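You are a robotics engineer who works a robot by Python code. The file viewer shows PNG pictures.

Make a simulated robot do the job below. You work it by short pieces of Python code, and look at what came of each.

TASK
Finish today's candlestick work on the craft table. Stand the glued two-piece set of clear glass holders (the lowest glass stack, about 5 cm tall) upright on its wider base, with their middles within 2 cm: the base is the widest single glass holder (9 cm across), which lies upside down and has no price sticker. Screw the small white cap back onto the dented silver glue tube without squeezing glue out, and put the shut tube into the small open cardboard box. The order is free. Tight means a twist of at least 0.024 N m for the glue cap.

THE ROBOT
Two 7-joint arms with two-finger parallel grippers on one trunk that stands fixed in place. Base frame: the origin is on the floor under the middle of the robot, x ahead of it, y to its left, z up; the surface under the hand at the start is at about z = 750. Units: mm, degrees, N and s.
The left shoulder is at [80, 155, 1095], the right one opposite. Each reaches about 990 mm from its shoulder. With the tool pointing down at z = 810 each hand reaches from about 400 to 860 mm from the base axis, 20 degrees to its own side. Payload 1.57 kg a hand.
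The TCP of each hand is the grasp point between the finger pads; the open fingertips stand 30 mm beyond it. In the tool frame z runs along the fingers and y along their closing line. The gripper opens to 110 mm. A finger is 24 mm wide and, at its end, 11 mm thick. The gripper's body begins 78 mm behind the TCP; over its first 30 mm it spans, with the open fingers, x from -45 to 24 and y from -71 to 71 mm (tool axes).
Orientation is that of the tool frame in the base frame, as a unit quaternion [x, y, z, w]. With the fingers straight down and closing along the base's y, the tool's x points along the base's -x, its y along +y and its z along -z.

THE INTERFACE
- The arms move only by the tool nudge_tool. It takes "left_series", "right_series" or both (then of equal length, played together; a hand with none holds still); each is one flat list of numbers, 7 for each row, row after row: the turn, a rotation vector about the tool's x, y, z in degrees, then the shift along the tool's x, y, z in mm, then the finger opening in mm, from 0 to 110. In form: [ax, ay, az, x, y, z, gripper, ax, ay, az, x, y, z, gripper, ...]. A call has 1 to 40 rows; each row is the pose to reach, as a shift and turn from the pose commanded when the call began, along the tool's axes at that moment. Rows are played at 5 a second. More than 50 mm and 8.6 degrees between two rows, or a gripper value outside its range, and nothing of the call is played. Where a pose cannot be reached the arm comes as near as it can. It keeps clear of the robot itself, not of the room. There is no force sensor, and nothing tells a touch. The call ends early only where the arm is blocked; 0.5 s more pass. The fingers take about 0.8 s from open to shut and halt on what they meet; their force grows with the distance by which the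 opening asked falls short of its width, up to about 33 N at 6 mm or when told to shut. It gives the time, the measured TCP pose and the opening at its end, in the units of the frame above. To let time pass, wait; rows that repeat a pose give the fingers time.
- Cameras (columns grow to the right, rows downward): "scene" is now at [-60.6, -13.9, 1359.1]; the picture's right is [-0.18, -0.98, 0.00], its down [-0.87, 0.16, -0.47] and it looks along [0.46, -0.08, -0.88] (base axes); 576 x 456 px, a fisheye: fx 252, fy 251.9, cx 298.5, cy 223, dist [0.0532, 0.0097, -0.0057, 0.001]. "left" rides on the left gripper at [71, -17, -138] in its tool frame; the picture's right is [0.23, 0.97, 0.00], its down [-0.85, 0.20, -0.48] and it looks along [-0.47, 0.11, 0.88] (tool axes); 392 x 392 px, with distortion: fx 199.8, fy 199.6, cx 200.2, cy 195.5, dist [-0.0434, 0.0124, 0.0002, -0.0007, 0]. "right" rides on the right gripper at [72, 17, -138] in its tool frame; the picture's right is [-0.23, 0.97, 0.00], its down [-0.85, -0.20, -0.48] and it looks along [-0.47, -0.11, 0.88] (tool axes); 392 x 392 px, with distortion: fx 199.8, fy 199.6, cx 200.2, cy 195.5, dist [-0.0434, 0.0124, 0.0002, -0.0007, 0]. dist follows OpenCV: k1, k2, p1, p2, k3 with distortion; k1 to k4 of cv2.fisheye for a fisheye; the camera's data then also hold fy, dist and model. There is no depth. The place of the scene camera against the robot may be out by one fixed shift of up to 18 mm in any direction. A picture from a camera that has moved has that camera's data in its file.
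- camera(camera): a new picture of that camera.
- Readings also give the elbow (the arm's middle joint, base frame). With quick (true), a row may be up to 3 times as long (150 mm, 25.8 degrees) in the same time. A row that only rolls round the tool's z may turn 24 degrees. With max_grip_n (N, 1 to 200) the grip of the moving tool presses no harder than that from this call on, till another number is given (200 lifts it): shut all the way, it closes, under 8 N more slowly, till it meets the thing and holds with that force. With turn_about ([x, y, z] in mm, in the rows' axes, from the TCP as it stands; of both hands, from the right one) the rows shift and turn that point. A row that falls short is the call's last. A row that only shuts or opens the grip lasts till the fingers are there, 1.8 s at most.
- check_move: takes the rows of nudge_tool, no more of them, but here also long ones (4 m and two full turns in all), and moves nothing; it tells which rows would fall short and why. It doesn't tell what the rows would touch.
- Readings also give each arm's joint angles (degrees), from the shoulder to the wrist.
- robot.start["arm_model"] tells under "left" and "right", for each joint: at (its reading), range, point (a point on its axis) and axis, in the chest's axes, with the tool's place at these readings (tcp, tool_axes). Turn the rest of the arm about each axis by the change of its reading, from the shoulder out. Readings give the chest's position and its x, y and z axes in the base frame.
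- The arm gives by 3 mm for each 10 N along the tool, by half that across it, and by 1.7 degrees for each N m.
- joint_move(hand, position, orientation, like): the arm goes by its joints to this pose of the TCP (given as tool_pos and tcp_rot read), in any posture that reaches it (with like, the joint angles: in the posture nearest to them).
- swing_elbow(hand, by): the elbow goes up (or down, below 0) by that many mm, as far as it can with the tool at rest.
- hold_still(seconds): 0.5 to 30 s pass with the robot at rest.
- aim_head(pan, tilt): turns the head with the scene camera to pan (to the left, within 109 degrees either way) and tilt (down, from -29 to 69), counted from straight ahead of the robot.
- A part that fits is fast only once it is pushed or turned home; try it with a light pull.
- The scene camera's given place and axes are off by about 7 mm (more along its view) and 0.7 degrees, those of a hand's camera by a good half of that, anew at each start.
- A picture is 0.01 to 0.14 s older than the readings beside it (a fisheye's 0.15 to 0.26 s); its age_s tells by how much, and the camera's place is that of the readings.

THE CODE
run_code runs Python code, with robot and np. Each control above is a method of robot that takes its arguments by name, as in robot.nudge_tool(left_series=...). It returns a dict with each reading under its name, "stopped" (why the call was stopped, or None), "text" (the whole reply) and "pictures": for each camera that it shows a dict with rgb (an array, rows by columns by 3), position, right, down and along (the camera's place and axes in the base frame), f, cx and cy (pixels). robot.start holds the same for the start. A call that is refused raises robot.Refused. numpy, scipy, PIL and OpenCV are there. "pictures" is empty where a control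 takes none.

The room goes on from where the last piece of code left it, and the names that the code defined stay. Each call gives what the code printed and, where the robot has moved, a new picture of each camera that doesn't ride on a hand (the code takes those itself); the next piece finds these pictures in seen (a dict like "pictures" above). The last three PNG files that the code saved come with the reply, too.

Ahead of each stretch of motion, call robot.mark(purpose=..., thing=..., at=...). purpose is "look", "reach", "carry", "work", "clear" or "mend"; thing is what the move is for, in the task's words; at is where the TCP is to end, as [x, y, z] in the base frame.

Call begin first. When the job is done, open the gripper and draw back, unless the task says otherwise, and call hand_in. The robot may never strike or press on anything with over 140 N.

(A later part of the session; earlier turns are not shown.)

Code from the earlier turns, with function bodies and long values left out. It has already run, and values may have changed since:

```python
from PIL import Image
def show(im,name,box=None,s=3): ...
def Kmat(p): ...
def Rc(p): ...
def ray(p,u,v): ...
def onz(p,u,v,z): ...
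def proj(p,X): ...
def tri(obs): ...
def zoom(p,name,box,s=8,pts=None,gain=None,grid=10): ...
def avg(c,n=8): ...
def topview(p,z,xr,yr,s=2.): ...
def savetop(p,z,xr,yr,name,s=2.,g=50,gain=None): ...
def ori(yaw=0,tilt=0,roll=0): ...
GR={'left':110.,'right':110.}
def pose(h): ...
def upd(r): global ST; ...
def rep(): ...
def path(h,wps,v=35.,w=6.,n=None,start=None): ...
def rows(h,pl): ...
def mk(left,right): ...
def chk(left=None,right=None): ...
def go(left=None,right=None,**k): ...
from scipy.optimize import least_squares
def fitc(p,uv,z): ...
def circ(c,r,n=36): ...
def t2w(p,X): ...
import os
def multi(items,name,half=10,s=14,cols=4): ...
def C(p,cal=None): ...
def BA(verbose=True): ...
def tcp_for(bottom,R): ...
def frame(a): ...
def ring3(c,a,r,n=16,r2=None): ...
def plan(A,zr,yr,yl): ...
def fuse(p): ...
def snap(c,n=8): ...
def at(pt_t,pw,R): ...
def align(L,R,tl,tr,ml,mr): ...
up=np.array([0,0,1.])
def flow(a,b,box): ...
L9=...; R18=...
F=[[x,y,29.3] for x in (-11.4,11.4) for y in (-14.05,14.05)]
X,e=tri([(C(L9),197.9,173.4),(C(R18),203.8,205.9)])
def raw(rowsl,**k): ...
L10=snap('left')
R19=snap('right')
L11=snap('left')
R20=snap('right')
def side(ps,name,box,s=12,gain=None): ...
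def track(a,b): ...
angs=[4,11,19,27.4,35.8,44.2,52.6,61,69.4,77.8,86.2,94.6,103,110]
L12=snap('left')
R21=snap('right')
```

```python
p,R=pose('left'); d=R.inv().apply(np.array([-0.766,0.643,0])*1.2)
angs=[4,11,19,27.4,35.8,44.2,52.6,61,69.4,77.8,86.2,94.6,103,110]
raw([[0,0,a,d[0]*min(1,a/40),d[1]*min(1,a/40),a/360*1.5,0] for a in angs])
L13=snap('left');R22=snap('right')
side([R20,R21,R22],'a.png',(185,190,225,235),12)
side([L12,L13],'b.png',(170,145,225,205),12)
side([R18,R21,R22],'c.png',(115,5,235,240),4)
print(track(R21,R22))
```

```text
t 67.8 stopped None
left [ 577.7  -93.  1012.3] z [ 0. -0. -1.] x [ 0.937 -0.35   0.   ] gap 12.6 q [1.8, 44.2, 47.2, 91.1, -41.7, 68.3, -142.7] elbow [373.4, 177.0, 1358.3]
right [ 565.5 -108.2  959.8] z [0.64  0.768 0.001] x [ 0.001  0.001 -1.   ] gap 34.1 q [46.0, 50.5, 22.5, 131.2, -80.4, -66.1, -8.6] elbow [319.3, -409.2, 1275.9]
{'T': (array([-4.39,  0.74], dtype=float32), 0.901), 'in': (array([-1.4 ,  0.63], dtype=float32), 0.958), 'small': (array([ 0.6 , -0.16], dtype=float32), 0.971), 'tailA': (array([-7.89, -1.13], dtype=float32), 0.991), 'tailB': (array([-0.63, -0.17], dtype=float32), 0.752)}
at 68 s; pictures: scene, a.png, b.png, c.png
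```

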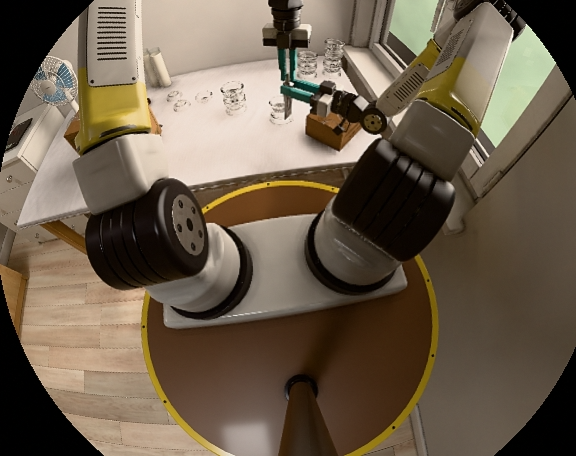

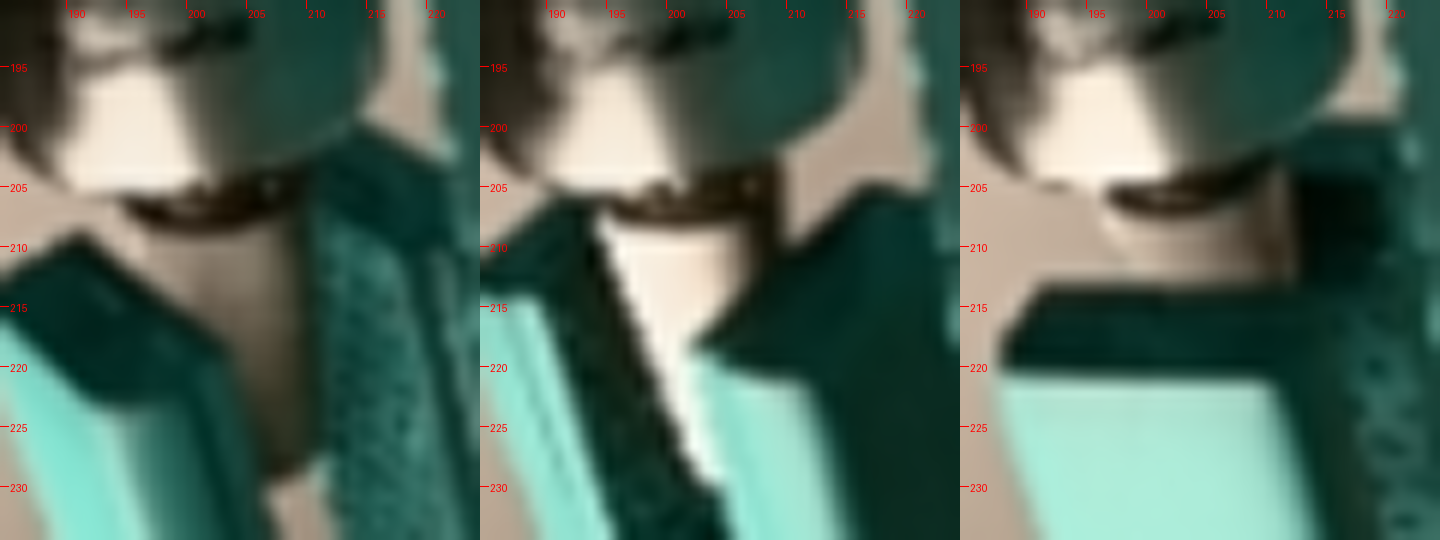

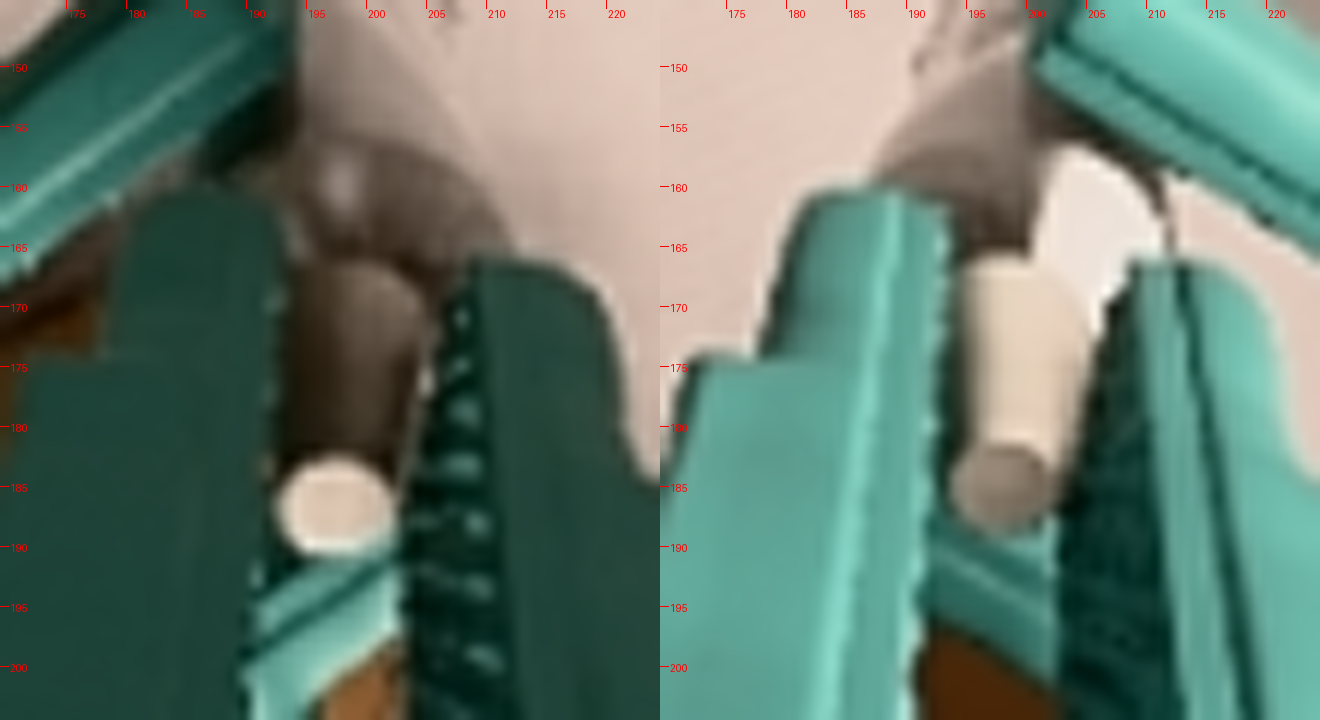

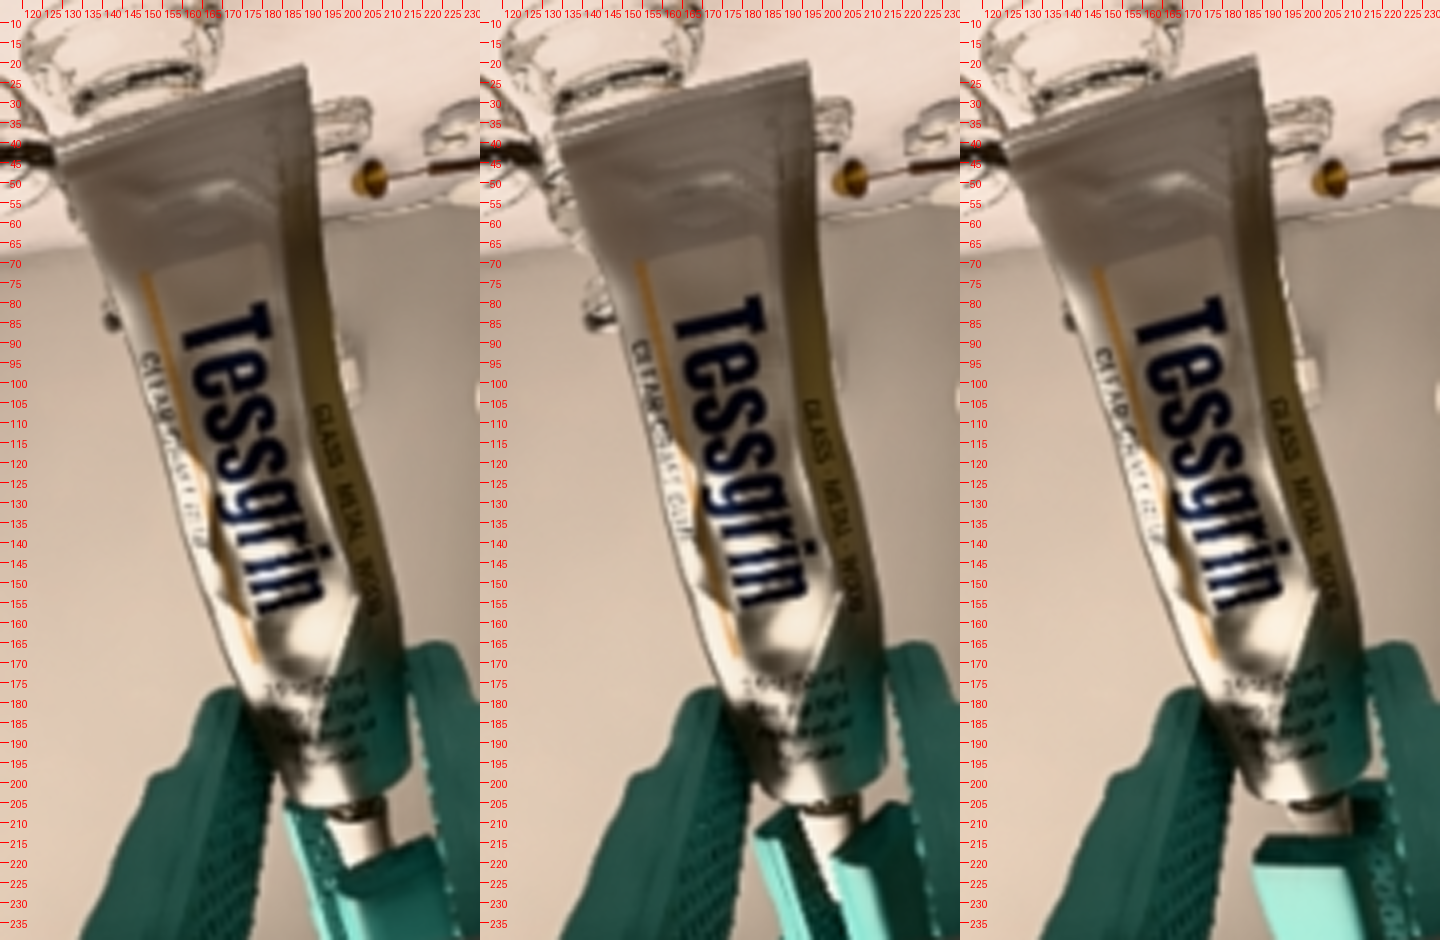

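```python
from scipy.ndimage import map_coordinates
def prof(p,u0):
    g=p['rgb'].mean(2); v=np.arange(200,214,0.1); return v,np.mean([map_coordinates(g,[v-0.22*du,u0+du+0.25*(v-206)],order=3) for du in (-1,0,1)],0)
def edges(p,u0):
    v,g=prof(p,u0); d=np.gradient(g); i0=np.argmin(np.where(v<207,d,0)); i1=np.argmax(np.where(v>v[i0]+1.2,d,-9)); return round(v[i0],1),round(v[i1],1),round(v[i1]-v[i0],1)
for n,p,u0 in (('R18',R18,200.5),('R19',R19,200.5),('R20',R20,199.5),('R21',R21,199),('R22',R22,200.5)): print(n,edges(p,u0),edges(p,u0+1.5))
for a in (25,35,45,55,70):
    print(a,robot.check_move(left_series=[0,0,a,0,0,0,0])['text'])
side([R18,R22],'a.png',(190,197,218,217),24,gain=(0,200))
```

```text
R18 (np.float64(205.4), np.float64(210.4), np.float64(5.0)) (np.float64(205.2), np.float64(210.3), np.float64(5.1))
R19 (np.float64(205.4), np.float64(210.4), np.float64(5.0)) (np.float64(205.1), np.float64(210.3), np.float64(5.2))
R20 (np.float64(205.2), np.float64(209.4), np.float64(4.2)) (np.float64(204.8), np.float64(209.3), np.float64(4.5))
R21 (np.float64(204.8), np.float64(208.6), np.float64(3.8)) (np.float64(204.4), np.float64(208.7), np.float64(4.3))
R22 (np.float64(204.5), np.float64(207.8), np.float64(3.3)) (np.float64(204.3), np.float64(207.8), np.float64(3.5))
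25 every row is in reach
35 every row is in reach
45 every row is in reach
55 left hand would fall short: row 1 (row 1: joint 7 at its end (1 is at the shoulder); short by 1.0 mm and 5.0 degrees; another posture of the arm reaches the last pose)
70 left hand would fall short: row 1 (row 1: joint 6, 7 at its end (1 is at the shoulder); short by 2.0 mm and 20.0 degrees; another posture of the arm reaches the last pose)
at 68 s; pictures: scene, a.png
```

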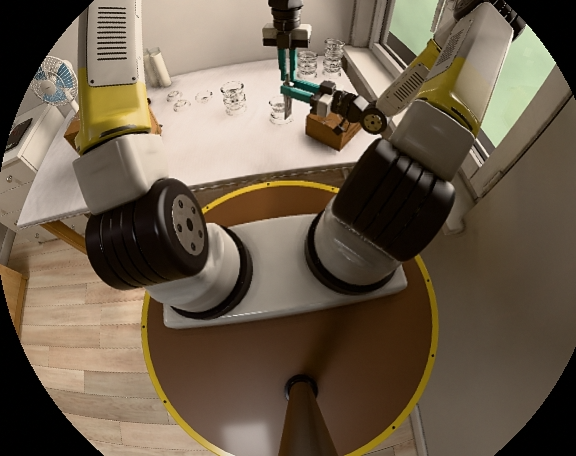

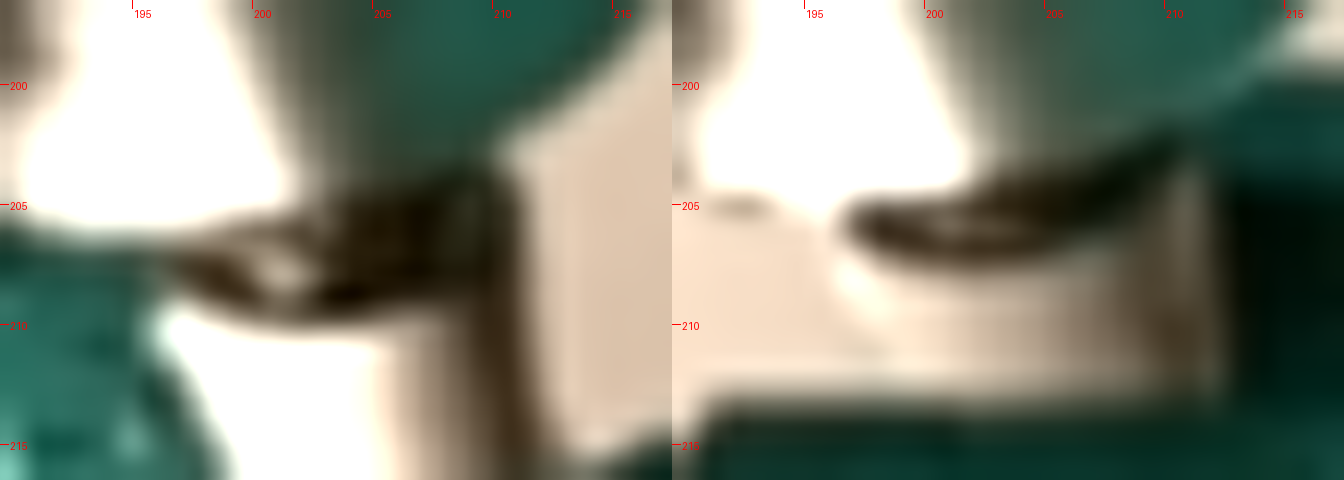

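```python
rw=[[0,0,0,0,0,0,25]]+[[0,0,-a,0,0,0,25] for a in (10,30,53,76,99,122,145,168,191,212,227,235)]
raw(rw)
L14=snap('left');R23=snap('right')
side([R22,R23],'a.png',(180,190,230,240),13)
zoom(L14,'b.png',(165,140,235,210),14,grid=5,pts=proj(C(L14),np.r_[ring3(t2w(L14,[0,0,35.3]),up,7,16),ring3(t2w(L14,[0,0,9.3]),up,4.3,10)]))
print(track(R22,R23),edges(R23,200.5),edges(R23,202))
```

```text
t 71.3 stopped None
left [ 577.6  -93.4 1012.1] z [ 0.001  0.004 -1.   ] x [-0.824 -0.567 -0.003] gap 24.7 q [-33.9, 35.7, -7.6, 91.0, -4.6, 57.6, 64.7] elbow [297.4, 62.8, 1408.7]
right [ 565.4 -108.2  959.8] z [0.642 0.767 0.001] x [ 0.001  0.001 -1.   ] gap 34.1 q [45.9, 50.6, 22.5, 131.2, -80.4, -66.0, -8.6] elbow [319.3, -409.2, 1275.9]
{'T': (array([-0.05,  0.01], dtype=float32), 0.991), 'in': (array([-0.12, -0.16], dtype=float32), 0.994), 'small': (array([-0.07, -0.08], dtype=float32), 0.997), 'tailA': (array([-0.07,  0.41], dtype=float32), 0.988), 'tailB': (array([0.25, 0.2 ], dtype=float32), 0.969)} (np.float64(204.5), np.float64(207.9), np.float64(3.4)) (np.float64(204.2), np.float64(207.8), np.float64(3.6))
at 71 s; pictures: scene, a.png, b.png
```

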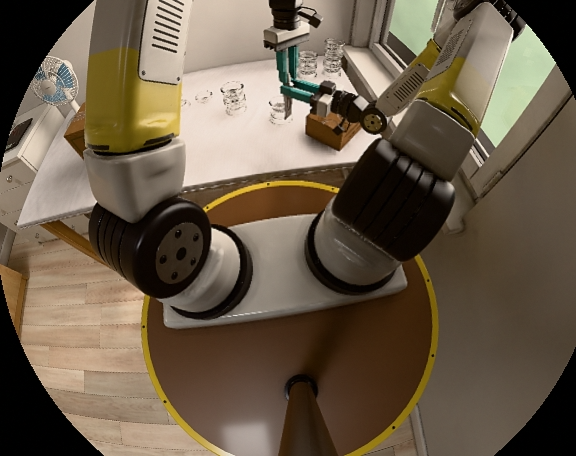

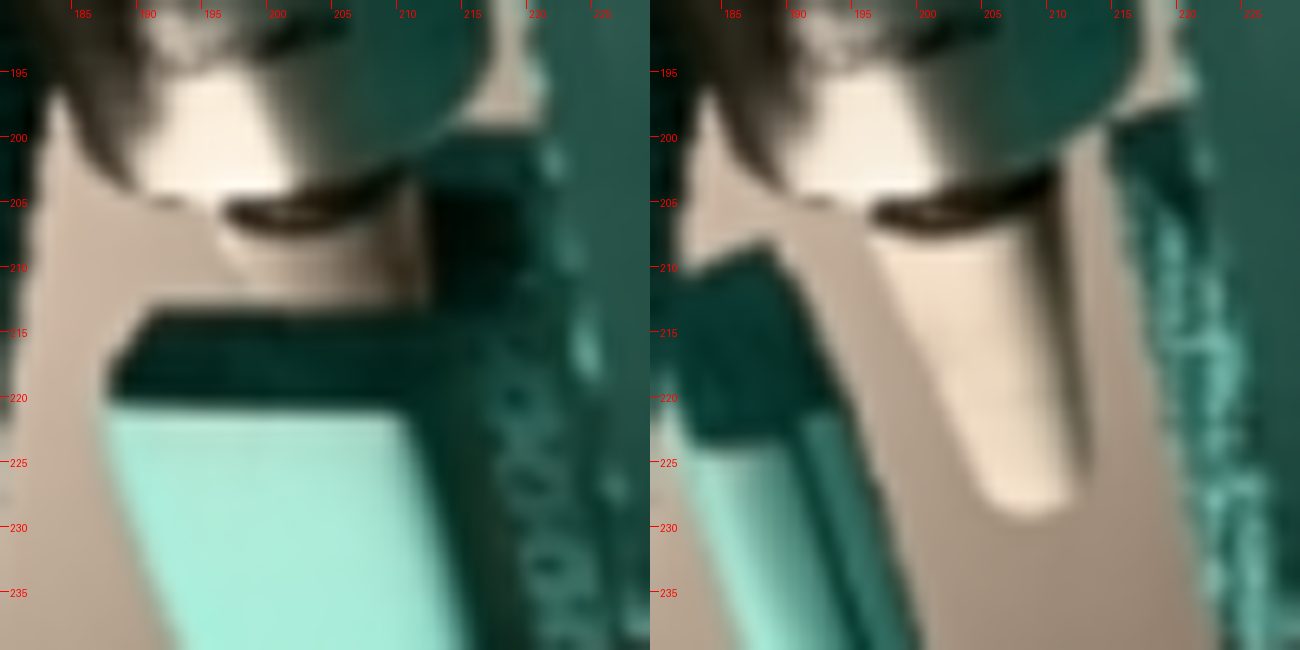

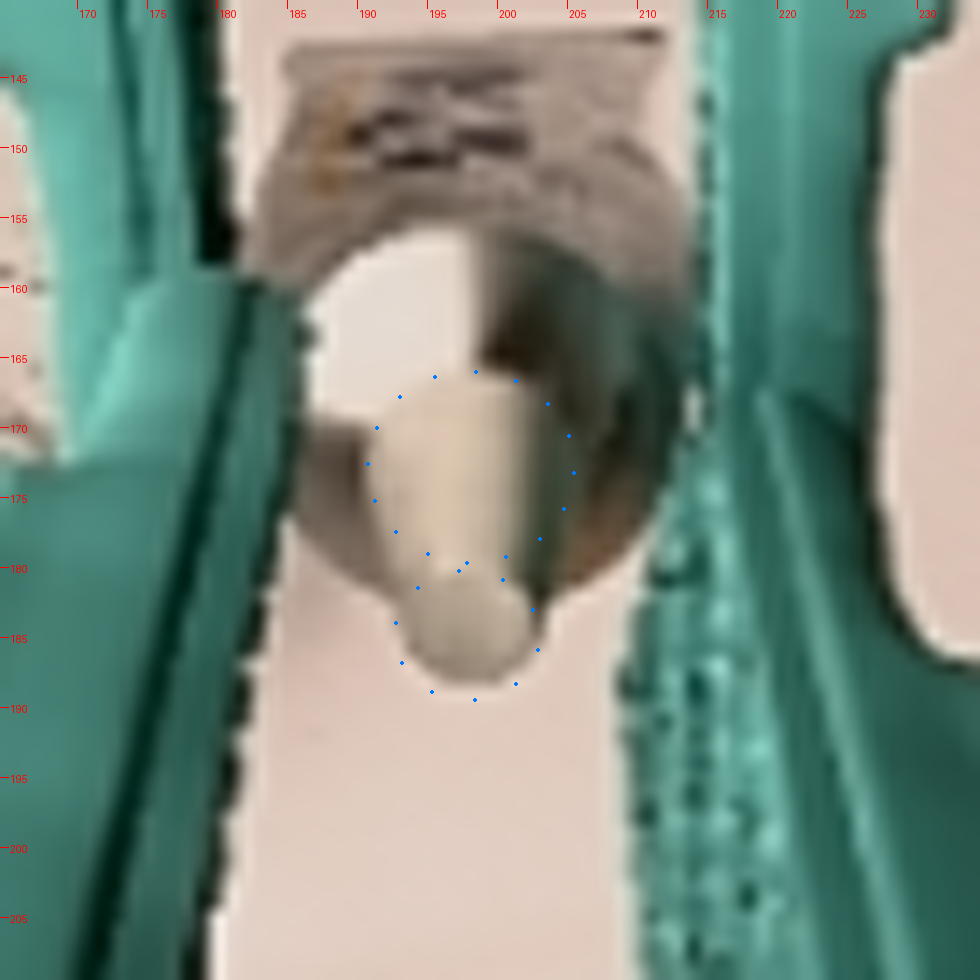

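```python
raw([[0,0,0,0,0,0,0]],max_grip_n=6)
L15=snap('left');R24=snap('right')
angs=[4,11,19,27.4,35.8,44.2,52.6,61,69.4,77.8,85,90]
raw([[0,0,a,0,0,a/360*1.0,0] for a in angs])
L16=snap('left');R25=snap('right')
side([R24,R25],'a.png',(180,190,230,240),13)
side([R24,R25],'c.png',(115,5,235,240),5)
side([L15,L16],'b.png',(170,145,225,205),12)
print(track(R24,R25)); print(edges(R24,200.5),edges(R24,202),edges(R25,200.5),edges(R25,202))
```

```text
t 74.1 stopped None
left [ 578.   -93.  1012.1] z [ 0.003 -0.001 -1.   ] x [-0.824 -0.567 -0.001] gap 12.5 q [-33.7, 35.7, -7.5, 91.1, -4.5, 57.4, 64.5] elbow [300.1, 60.9, 1409.0]
right [ 565.4 -108.3  959.8] z [0.643 0.766 0.   ] x [ 0.  0. -1.] gap 34.1 q [45.9, 50.6, 22.5, 131.2, -80.4, -66.1, -8.6] elbow [319.3, -409.2, 1275.9]
t 76.9 stopped None
left [ 577.4  -93.  1010.6] z [ 0.004  0.003 -1.   ] x [-0.57   0.822  0.   ] gap 12.4 q [-18.4, 36.3, 15.0, 91.2, -19.8, 59.4, -13.4] elbow [325.4, 111.1, 1399.4]
right [ 565.4 -108.6  959.4] z [0.642 0.767 0.   ] x [ 0.002 -0.002 -1.   ] gap 34.2 q [46.0, 50.5, 22.4, 131.2, -80.4, -66.0, -8.6] elbow [319.3, -409.2, 1275.9]
{'T': (array([-2.44, -0.02], dtype=float32), 0.929), 'in': (array([-0.86,  0.06], dtype=float32), 0.986), 'small': (array([ 0.23, -0.42], dtype=float32), 0.975), 'tailA': (array([-4.39, -1.13], dtype=float32), 0.943), 'tailB': (array([-3.13,  0.3 ], dtype=float32), 0.739)}
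(np.float64(204.5), np.float64(207.9), np.float64(3.4)) (np.float64(204.2), np.float64(207.7), np.float64(3.5)) (np.float64(203.9), np.float64(206.7), np.float64(2.8)) (np.float64(203.5), np.float64(206.9), np.float64(3.4))
at 77 s; pictures: scene, a.png, c.png, b.png
```

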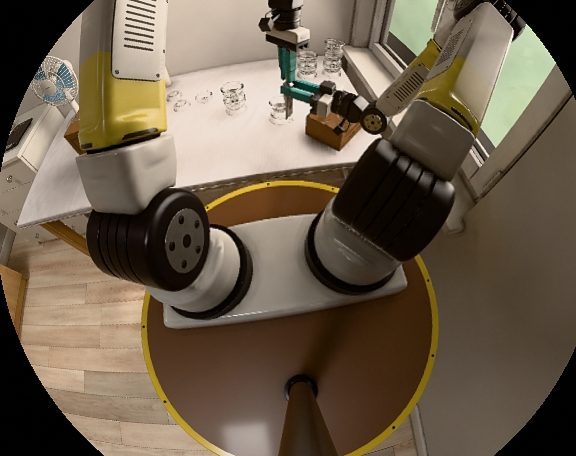

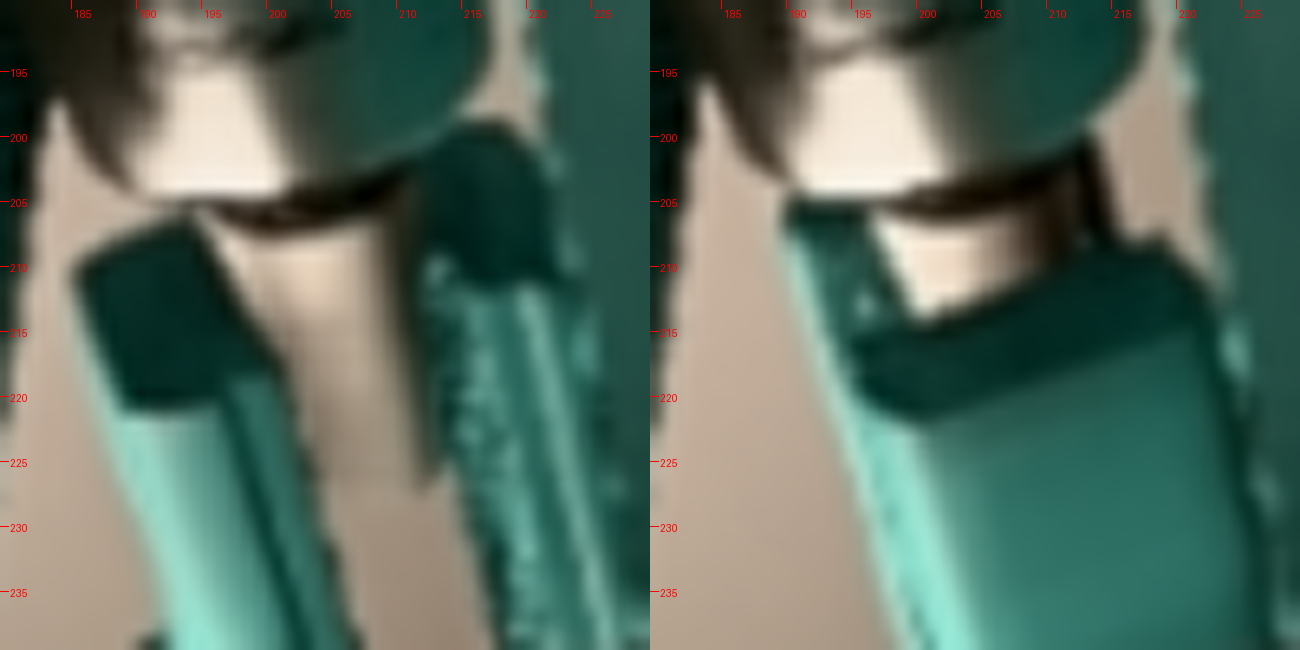

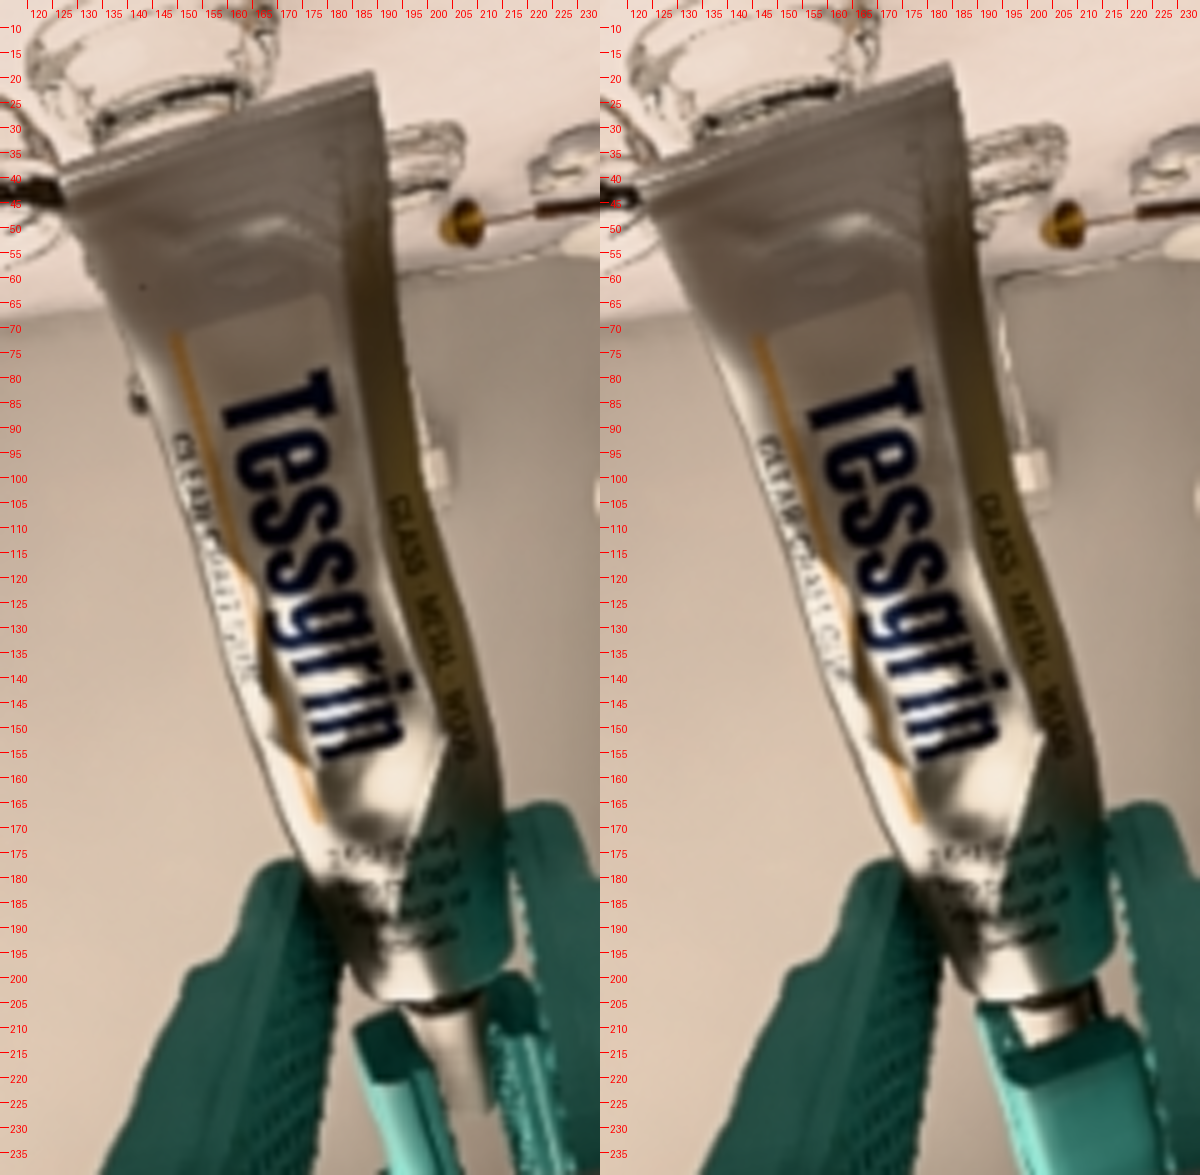

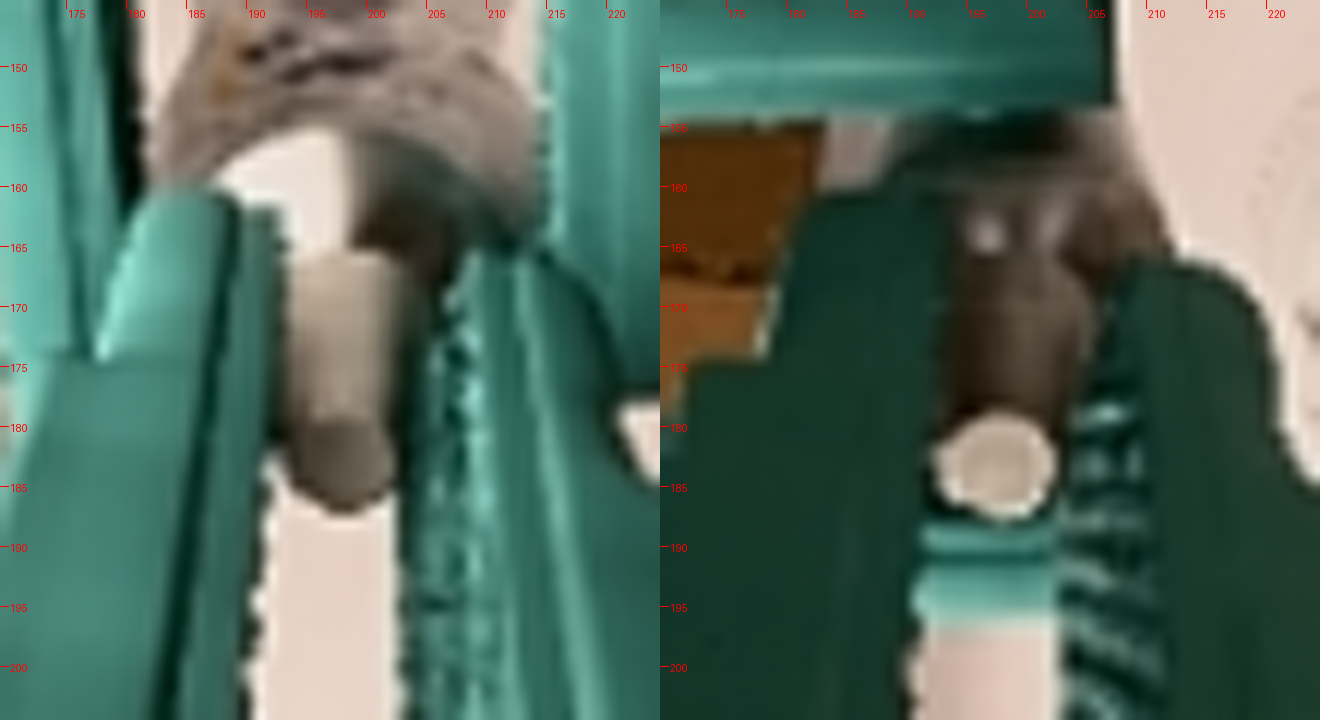

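```python
p,R=pose('left'); d=R.inv().apply(np.array([-0.766,0.643,0])*-0.9)
angs=[4,11,19,27.4,35.8,44.2,52.6,61,69.4,77.8,85,90]
raw([[0,0,a,d[0]*min(1,a/40),d[1]*min(1,a/40),0,0] for a in angs])
L17=snap('left');R26=snap('right')
side([R25,R26],'a.png',(180,190,230,240),13)
side([R25,R26],'c.png',(115,5,235,240),5)
side([L16,L17],'b.png',(170,145,225,205),12)
print(track(R25,R26)); print(edges(R26,200.5),edges(R26,202))
```

```text
t 79.7 stopped None
left [ 579.6  -93.1 1011.5] z [-0.002 -0.001 -1.   ] x [ 0.82   0.572 -0.002] gap 12.4 q [-5.4, 40.4, 35.0, 90.6, -33.0, 64.3, -93.5] elbow [355.4, 153.0, 1377.9]
right [ 565.9 -108.7  959.8] z [0.641 0.767 0.001] x [ 0.002 -0.001 -1.   ] gap 34.4 q [46.0, 50.5, 22.5, 131.2, -80.3, -66.1, -8.5] elbow [319.3, -409.2, 1275.9]
{'T': (array([ 4.28, -1.15], dtype=float32), 0.939), 'in': (array([ 1.54, -0.07], dtype=float32), 0.968), 'small': (array([-0.24,  0.18], dtype=float32), 0.967), 'tailA': (array([ 7.97, -1.86], dtype=float32), 0.985), 'tailB': (array([ 0.63, -1.44], dtype=float32), 0.676)}
(np.float64(203.9), np.float64(206.4), np.float64(2.5)) (np.float64(203.6), np.float64(206.3), np.float64(2.7))
at 80 s; pictures: scene, a.png, c.png, b.png
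```

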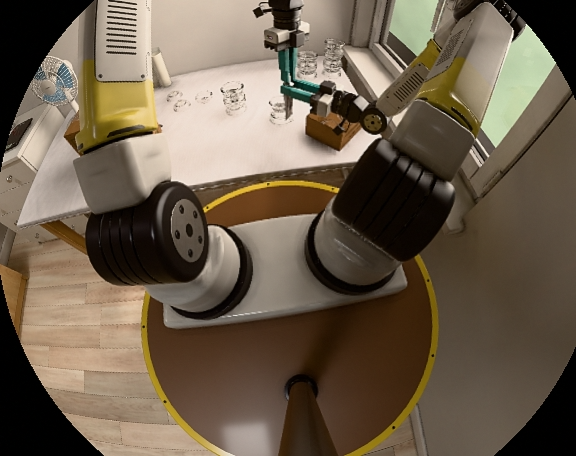

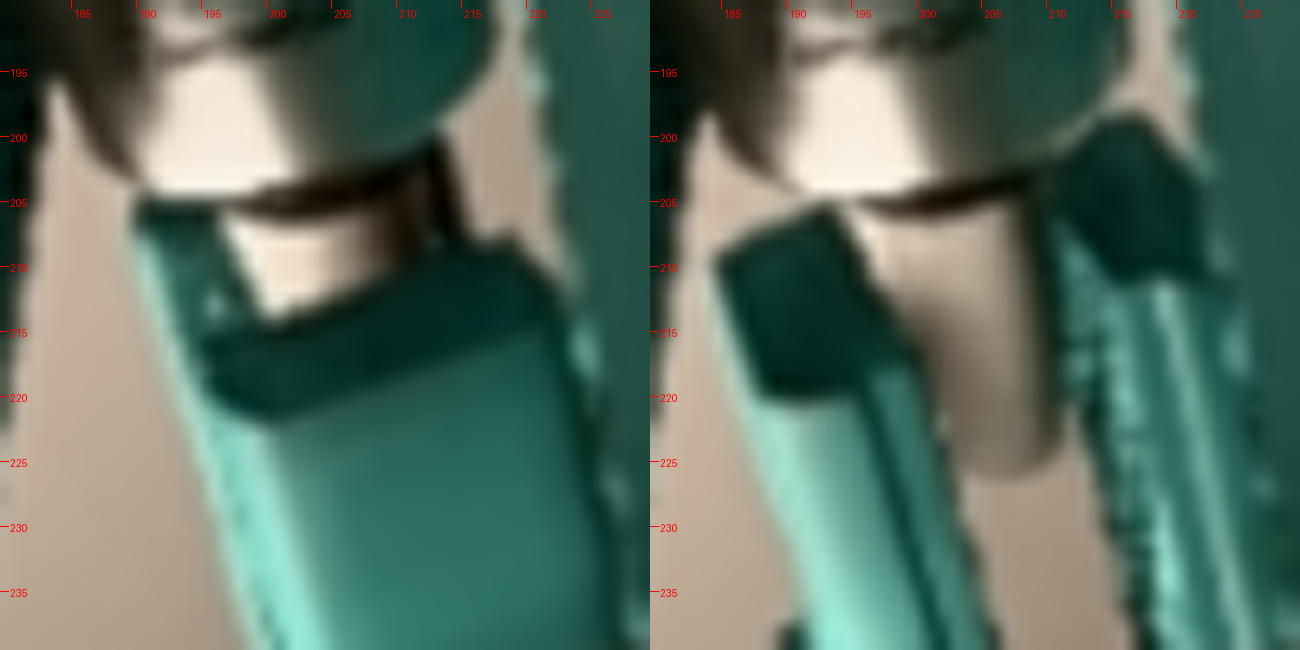

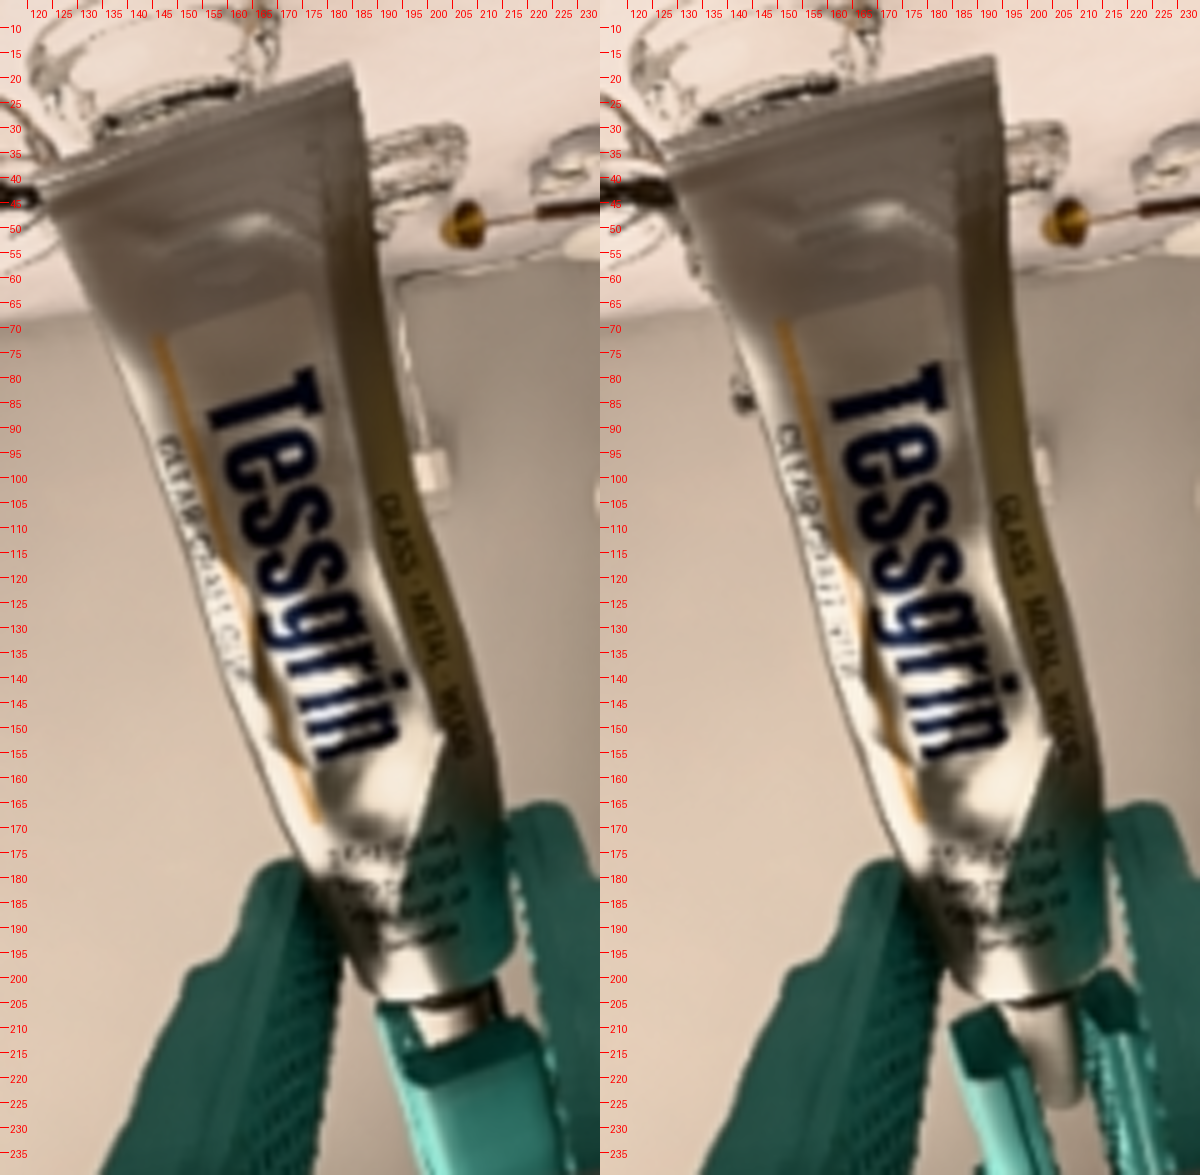

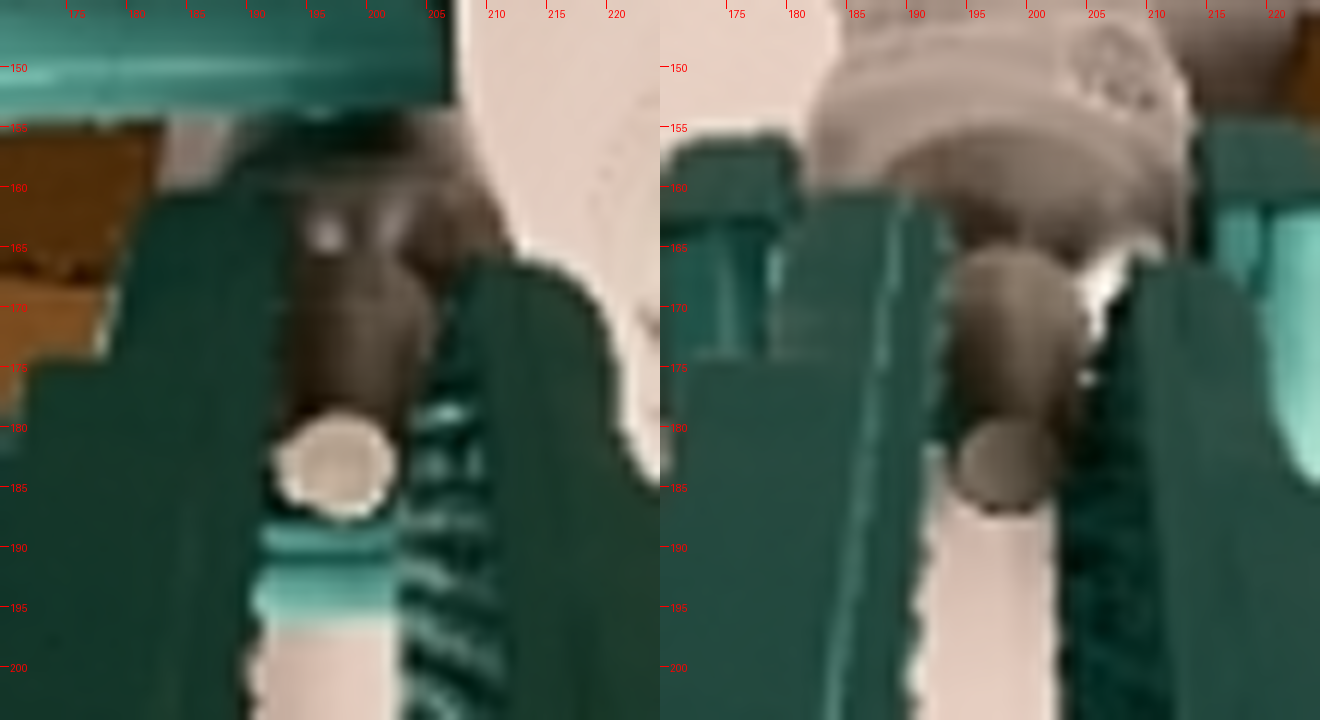

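```python
p,R=pose('left'); d=R.inv().apply(np.array([-0.766,0.643,0])*0.4)
angs=[4,11,19,27.4,35.8,44.2,52.6,61,69.4,76,80]
raw([[0,0,a,d[0]*min(1,a/40),d[1]*min(1,a/40),0,0] for a in angs])
L18=snap('left');R27=snap('right')
side([R26,R27],'a.png',(180,190,230,240),13)
side([R26,R27],'c.png',(115,5,235,240),5)
side([L17,L18],'b.png',(170,145,225,205),12)
print(track(R26,R27)); print(edges(R27,200.5),edges(R27,202))
```

```text
t 82.2 stopped None
left [ 577.6  -93.  1010.4] z [ 0.002 -0.001 -1.   ] x [ 0.705 -0.709  0.002] gap 12.4 q [3.9, 46.2, 51.3, 91.0, -44.8, 70.1, -165.2] elbow [382.1, 187.8, 1346.8]
right [ 565.5 -108.4  959.5] z [ 0.645  0.765 -0.001] x [ 0.001 -0.003 -1.   ] gap 33.8 q [46.0, 50.5, 22.5, 131.2, -80.3, -66.1, -8.6] elbow [319.3, -409.2, 1275.9]
{'T': None, 'in': (array([ 2.26, -1.83], dtype=float32), 0.825), 'small': (array([2.39, 4.03], dtype=float32), 0.786), 'tailA': (array([-1.9,  2.4], dtype=float32), 0.979), 'tailB': (array([-0.4,  0.4], dtype=float32), 0.828)}
(np.float64(203.4), np.float64(205.9), np.float64(2.5)) (np.float64(203.1), np.float64(205.7), np.float64(2.6))
at 82 s; pictures: scene, a.png, c.png, b.png
```

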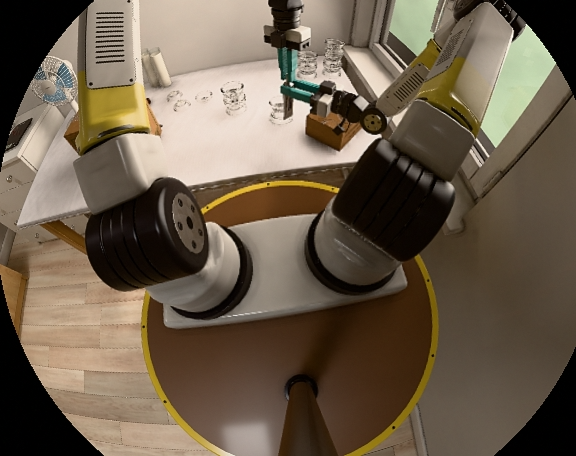

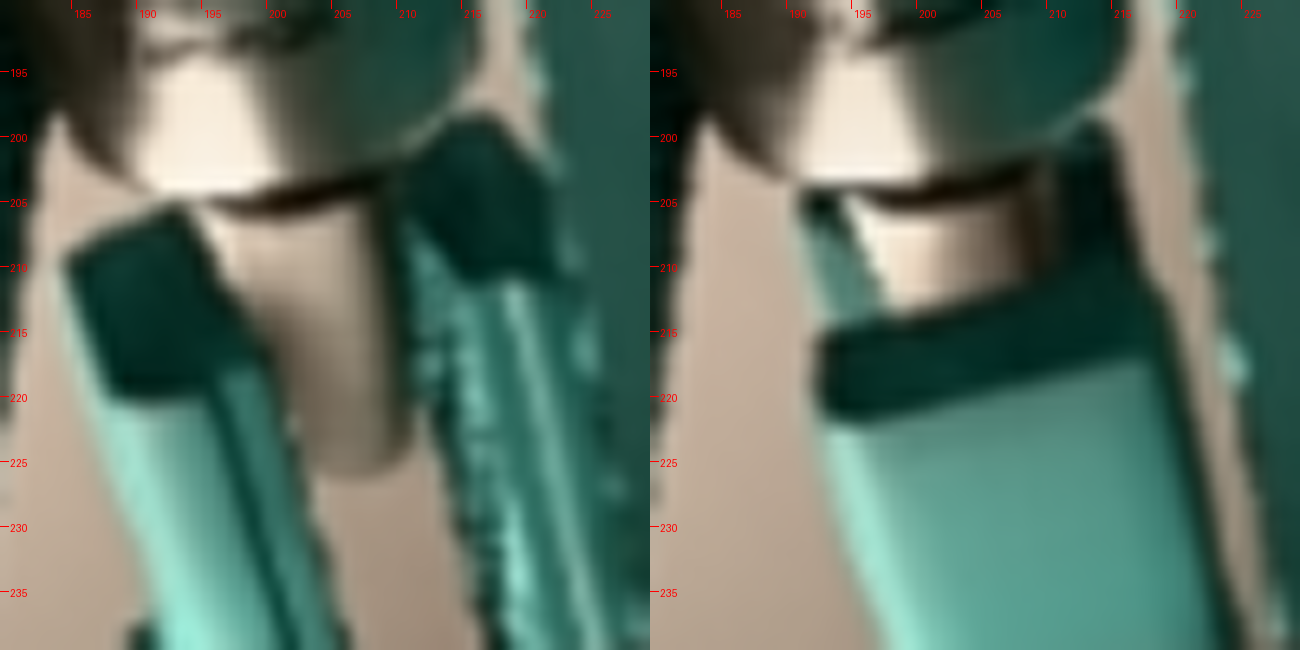

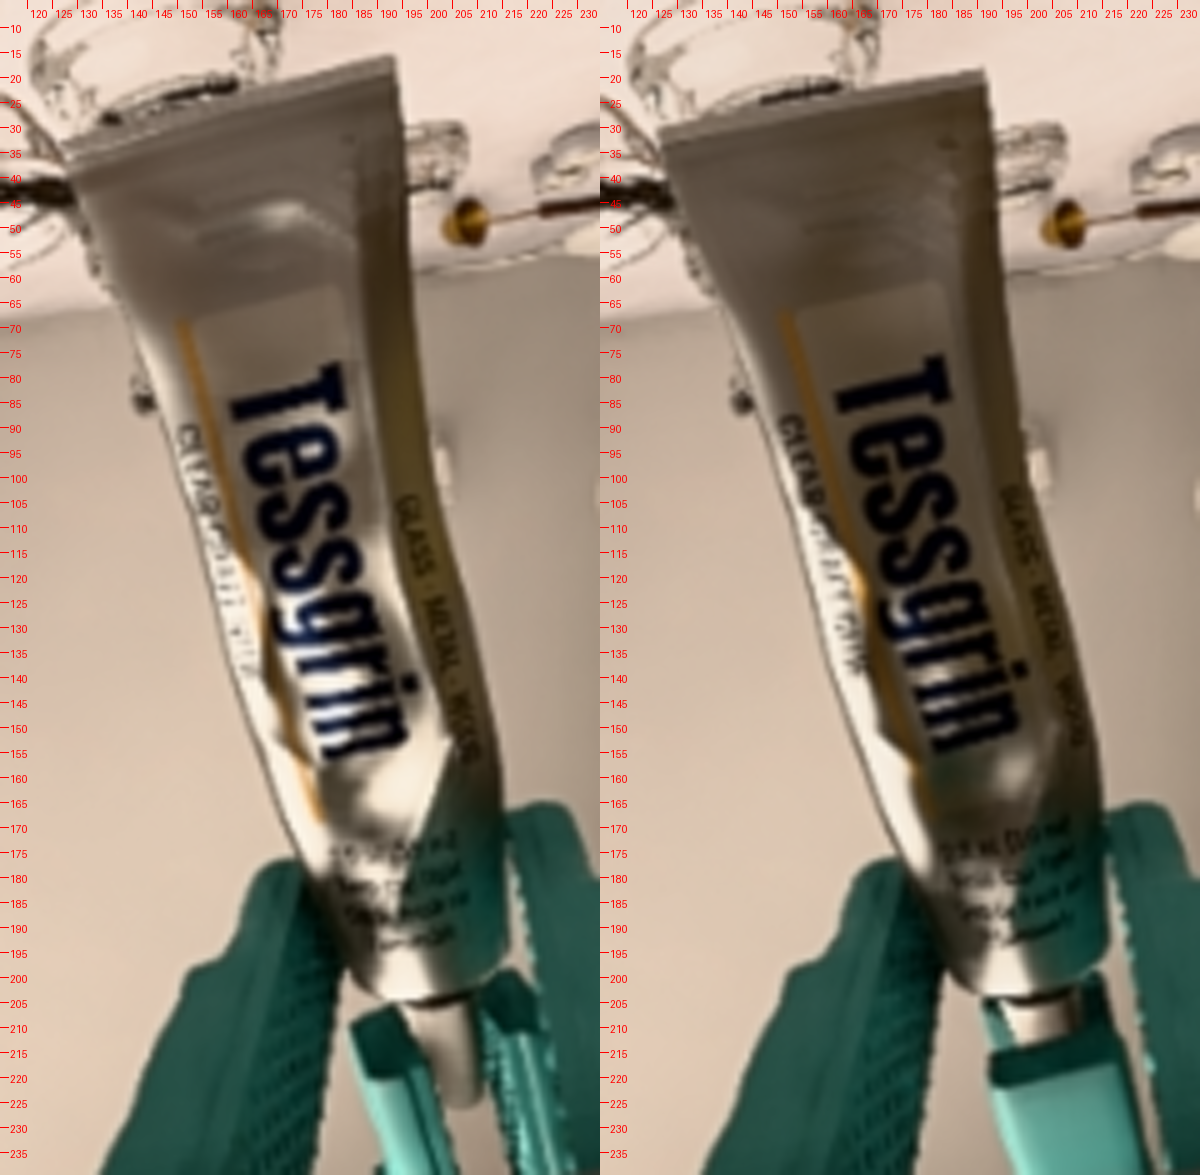

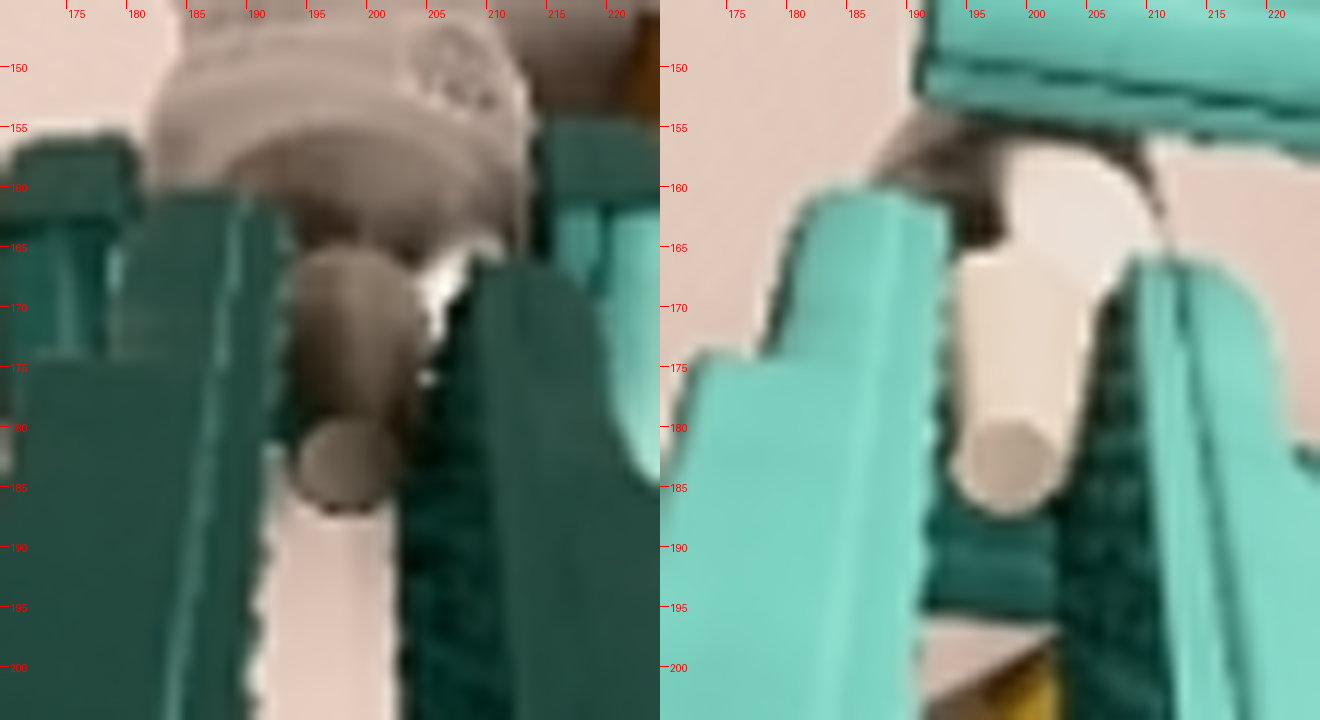

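```python
def twist(p,Apx,Bpx):
    def f(q):
        c=np.array([q[0],q[1],q[2]]); a=np.radians(q[3]); d=21.2*np.array([np.sin(np.radians(q[4])),np.cos(a),np.sin(a)])
        return np.r_[(proj(C(p),t2w(p,[c+d,c-d]))-np.array([Apx,Bpx])).ravel(),(q[4]+np.degrees(q[1]/100))/0.3]
    return least_squares(f,[110,0,21.7,0,0]).x.round(1)
print(twist(R18,(188.5,20.3),(126.5,40)),twist(R26,(193.2,15.3),(126.5,33.5)),twist(R27,(191.3,18.3),(126,30)))
print(robot.check_move(left_series=[0,0,15,0,0,0,0])['text'])
raw([[0,0,a,0,0,0,0] for a in (3,7,11,14)])
L19=snap('left');R28=snap('right')
side([R27,R28],'c.png',(115,5,235,240),5)
print(edges(R28,200.5),edges(R28,202))
```

```text
[113.3  -0.7  26.    0.5   0.4] [113.7   2.5  18.2   0.8  -1.5] [115.2   2.2  23.1  16.7  -1.3]
every row is in reach
t 83.3 stopped None
left [ 577.8  -92.6 1010.4] z [-0.002  0.004 -1.   ] x [ 0.512 -0.859 -0.004] gap 12.0 q [10.1, 54.1, 65.6, 90.8, -55.8, 78.3, -172.4] elbow [408.3, 211.2, 1303.4]
right [ 564.7 -105.9  959.4] z [ 0.645  0.765 -0.001] x [ 0.001 -0.003 -1.   ] gap 33.8 q [46.0, 50.5, 22.5, 131.2, -80.3, -66.0, -8.6] elbow [316.6, -409.4, 1278.6]
(np.float64(202.6), np.float64(205.3), np.float64(2.7)) (np.float64(202.5), np.float64(205.2), np.float64(2.7))
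at 83 s; pictures: scene, c.png
```

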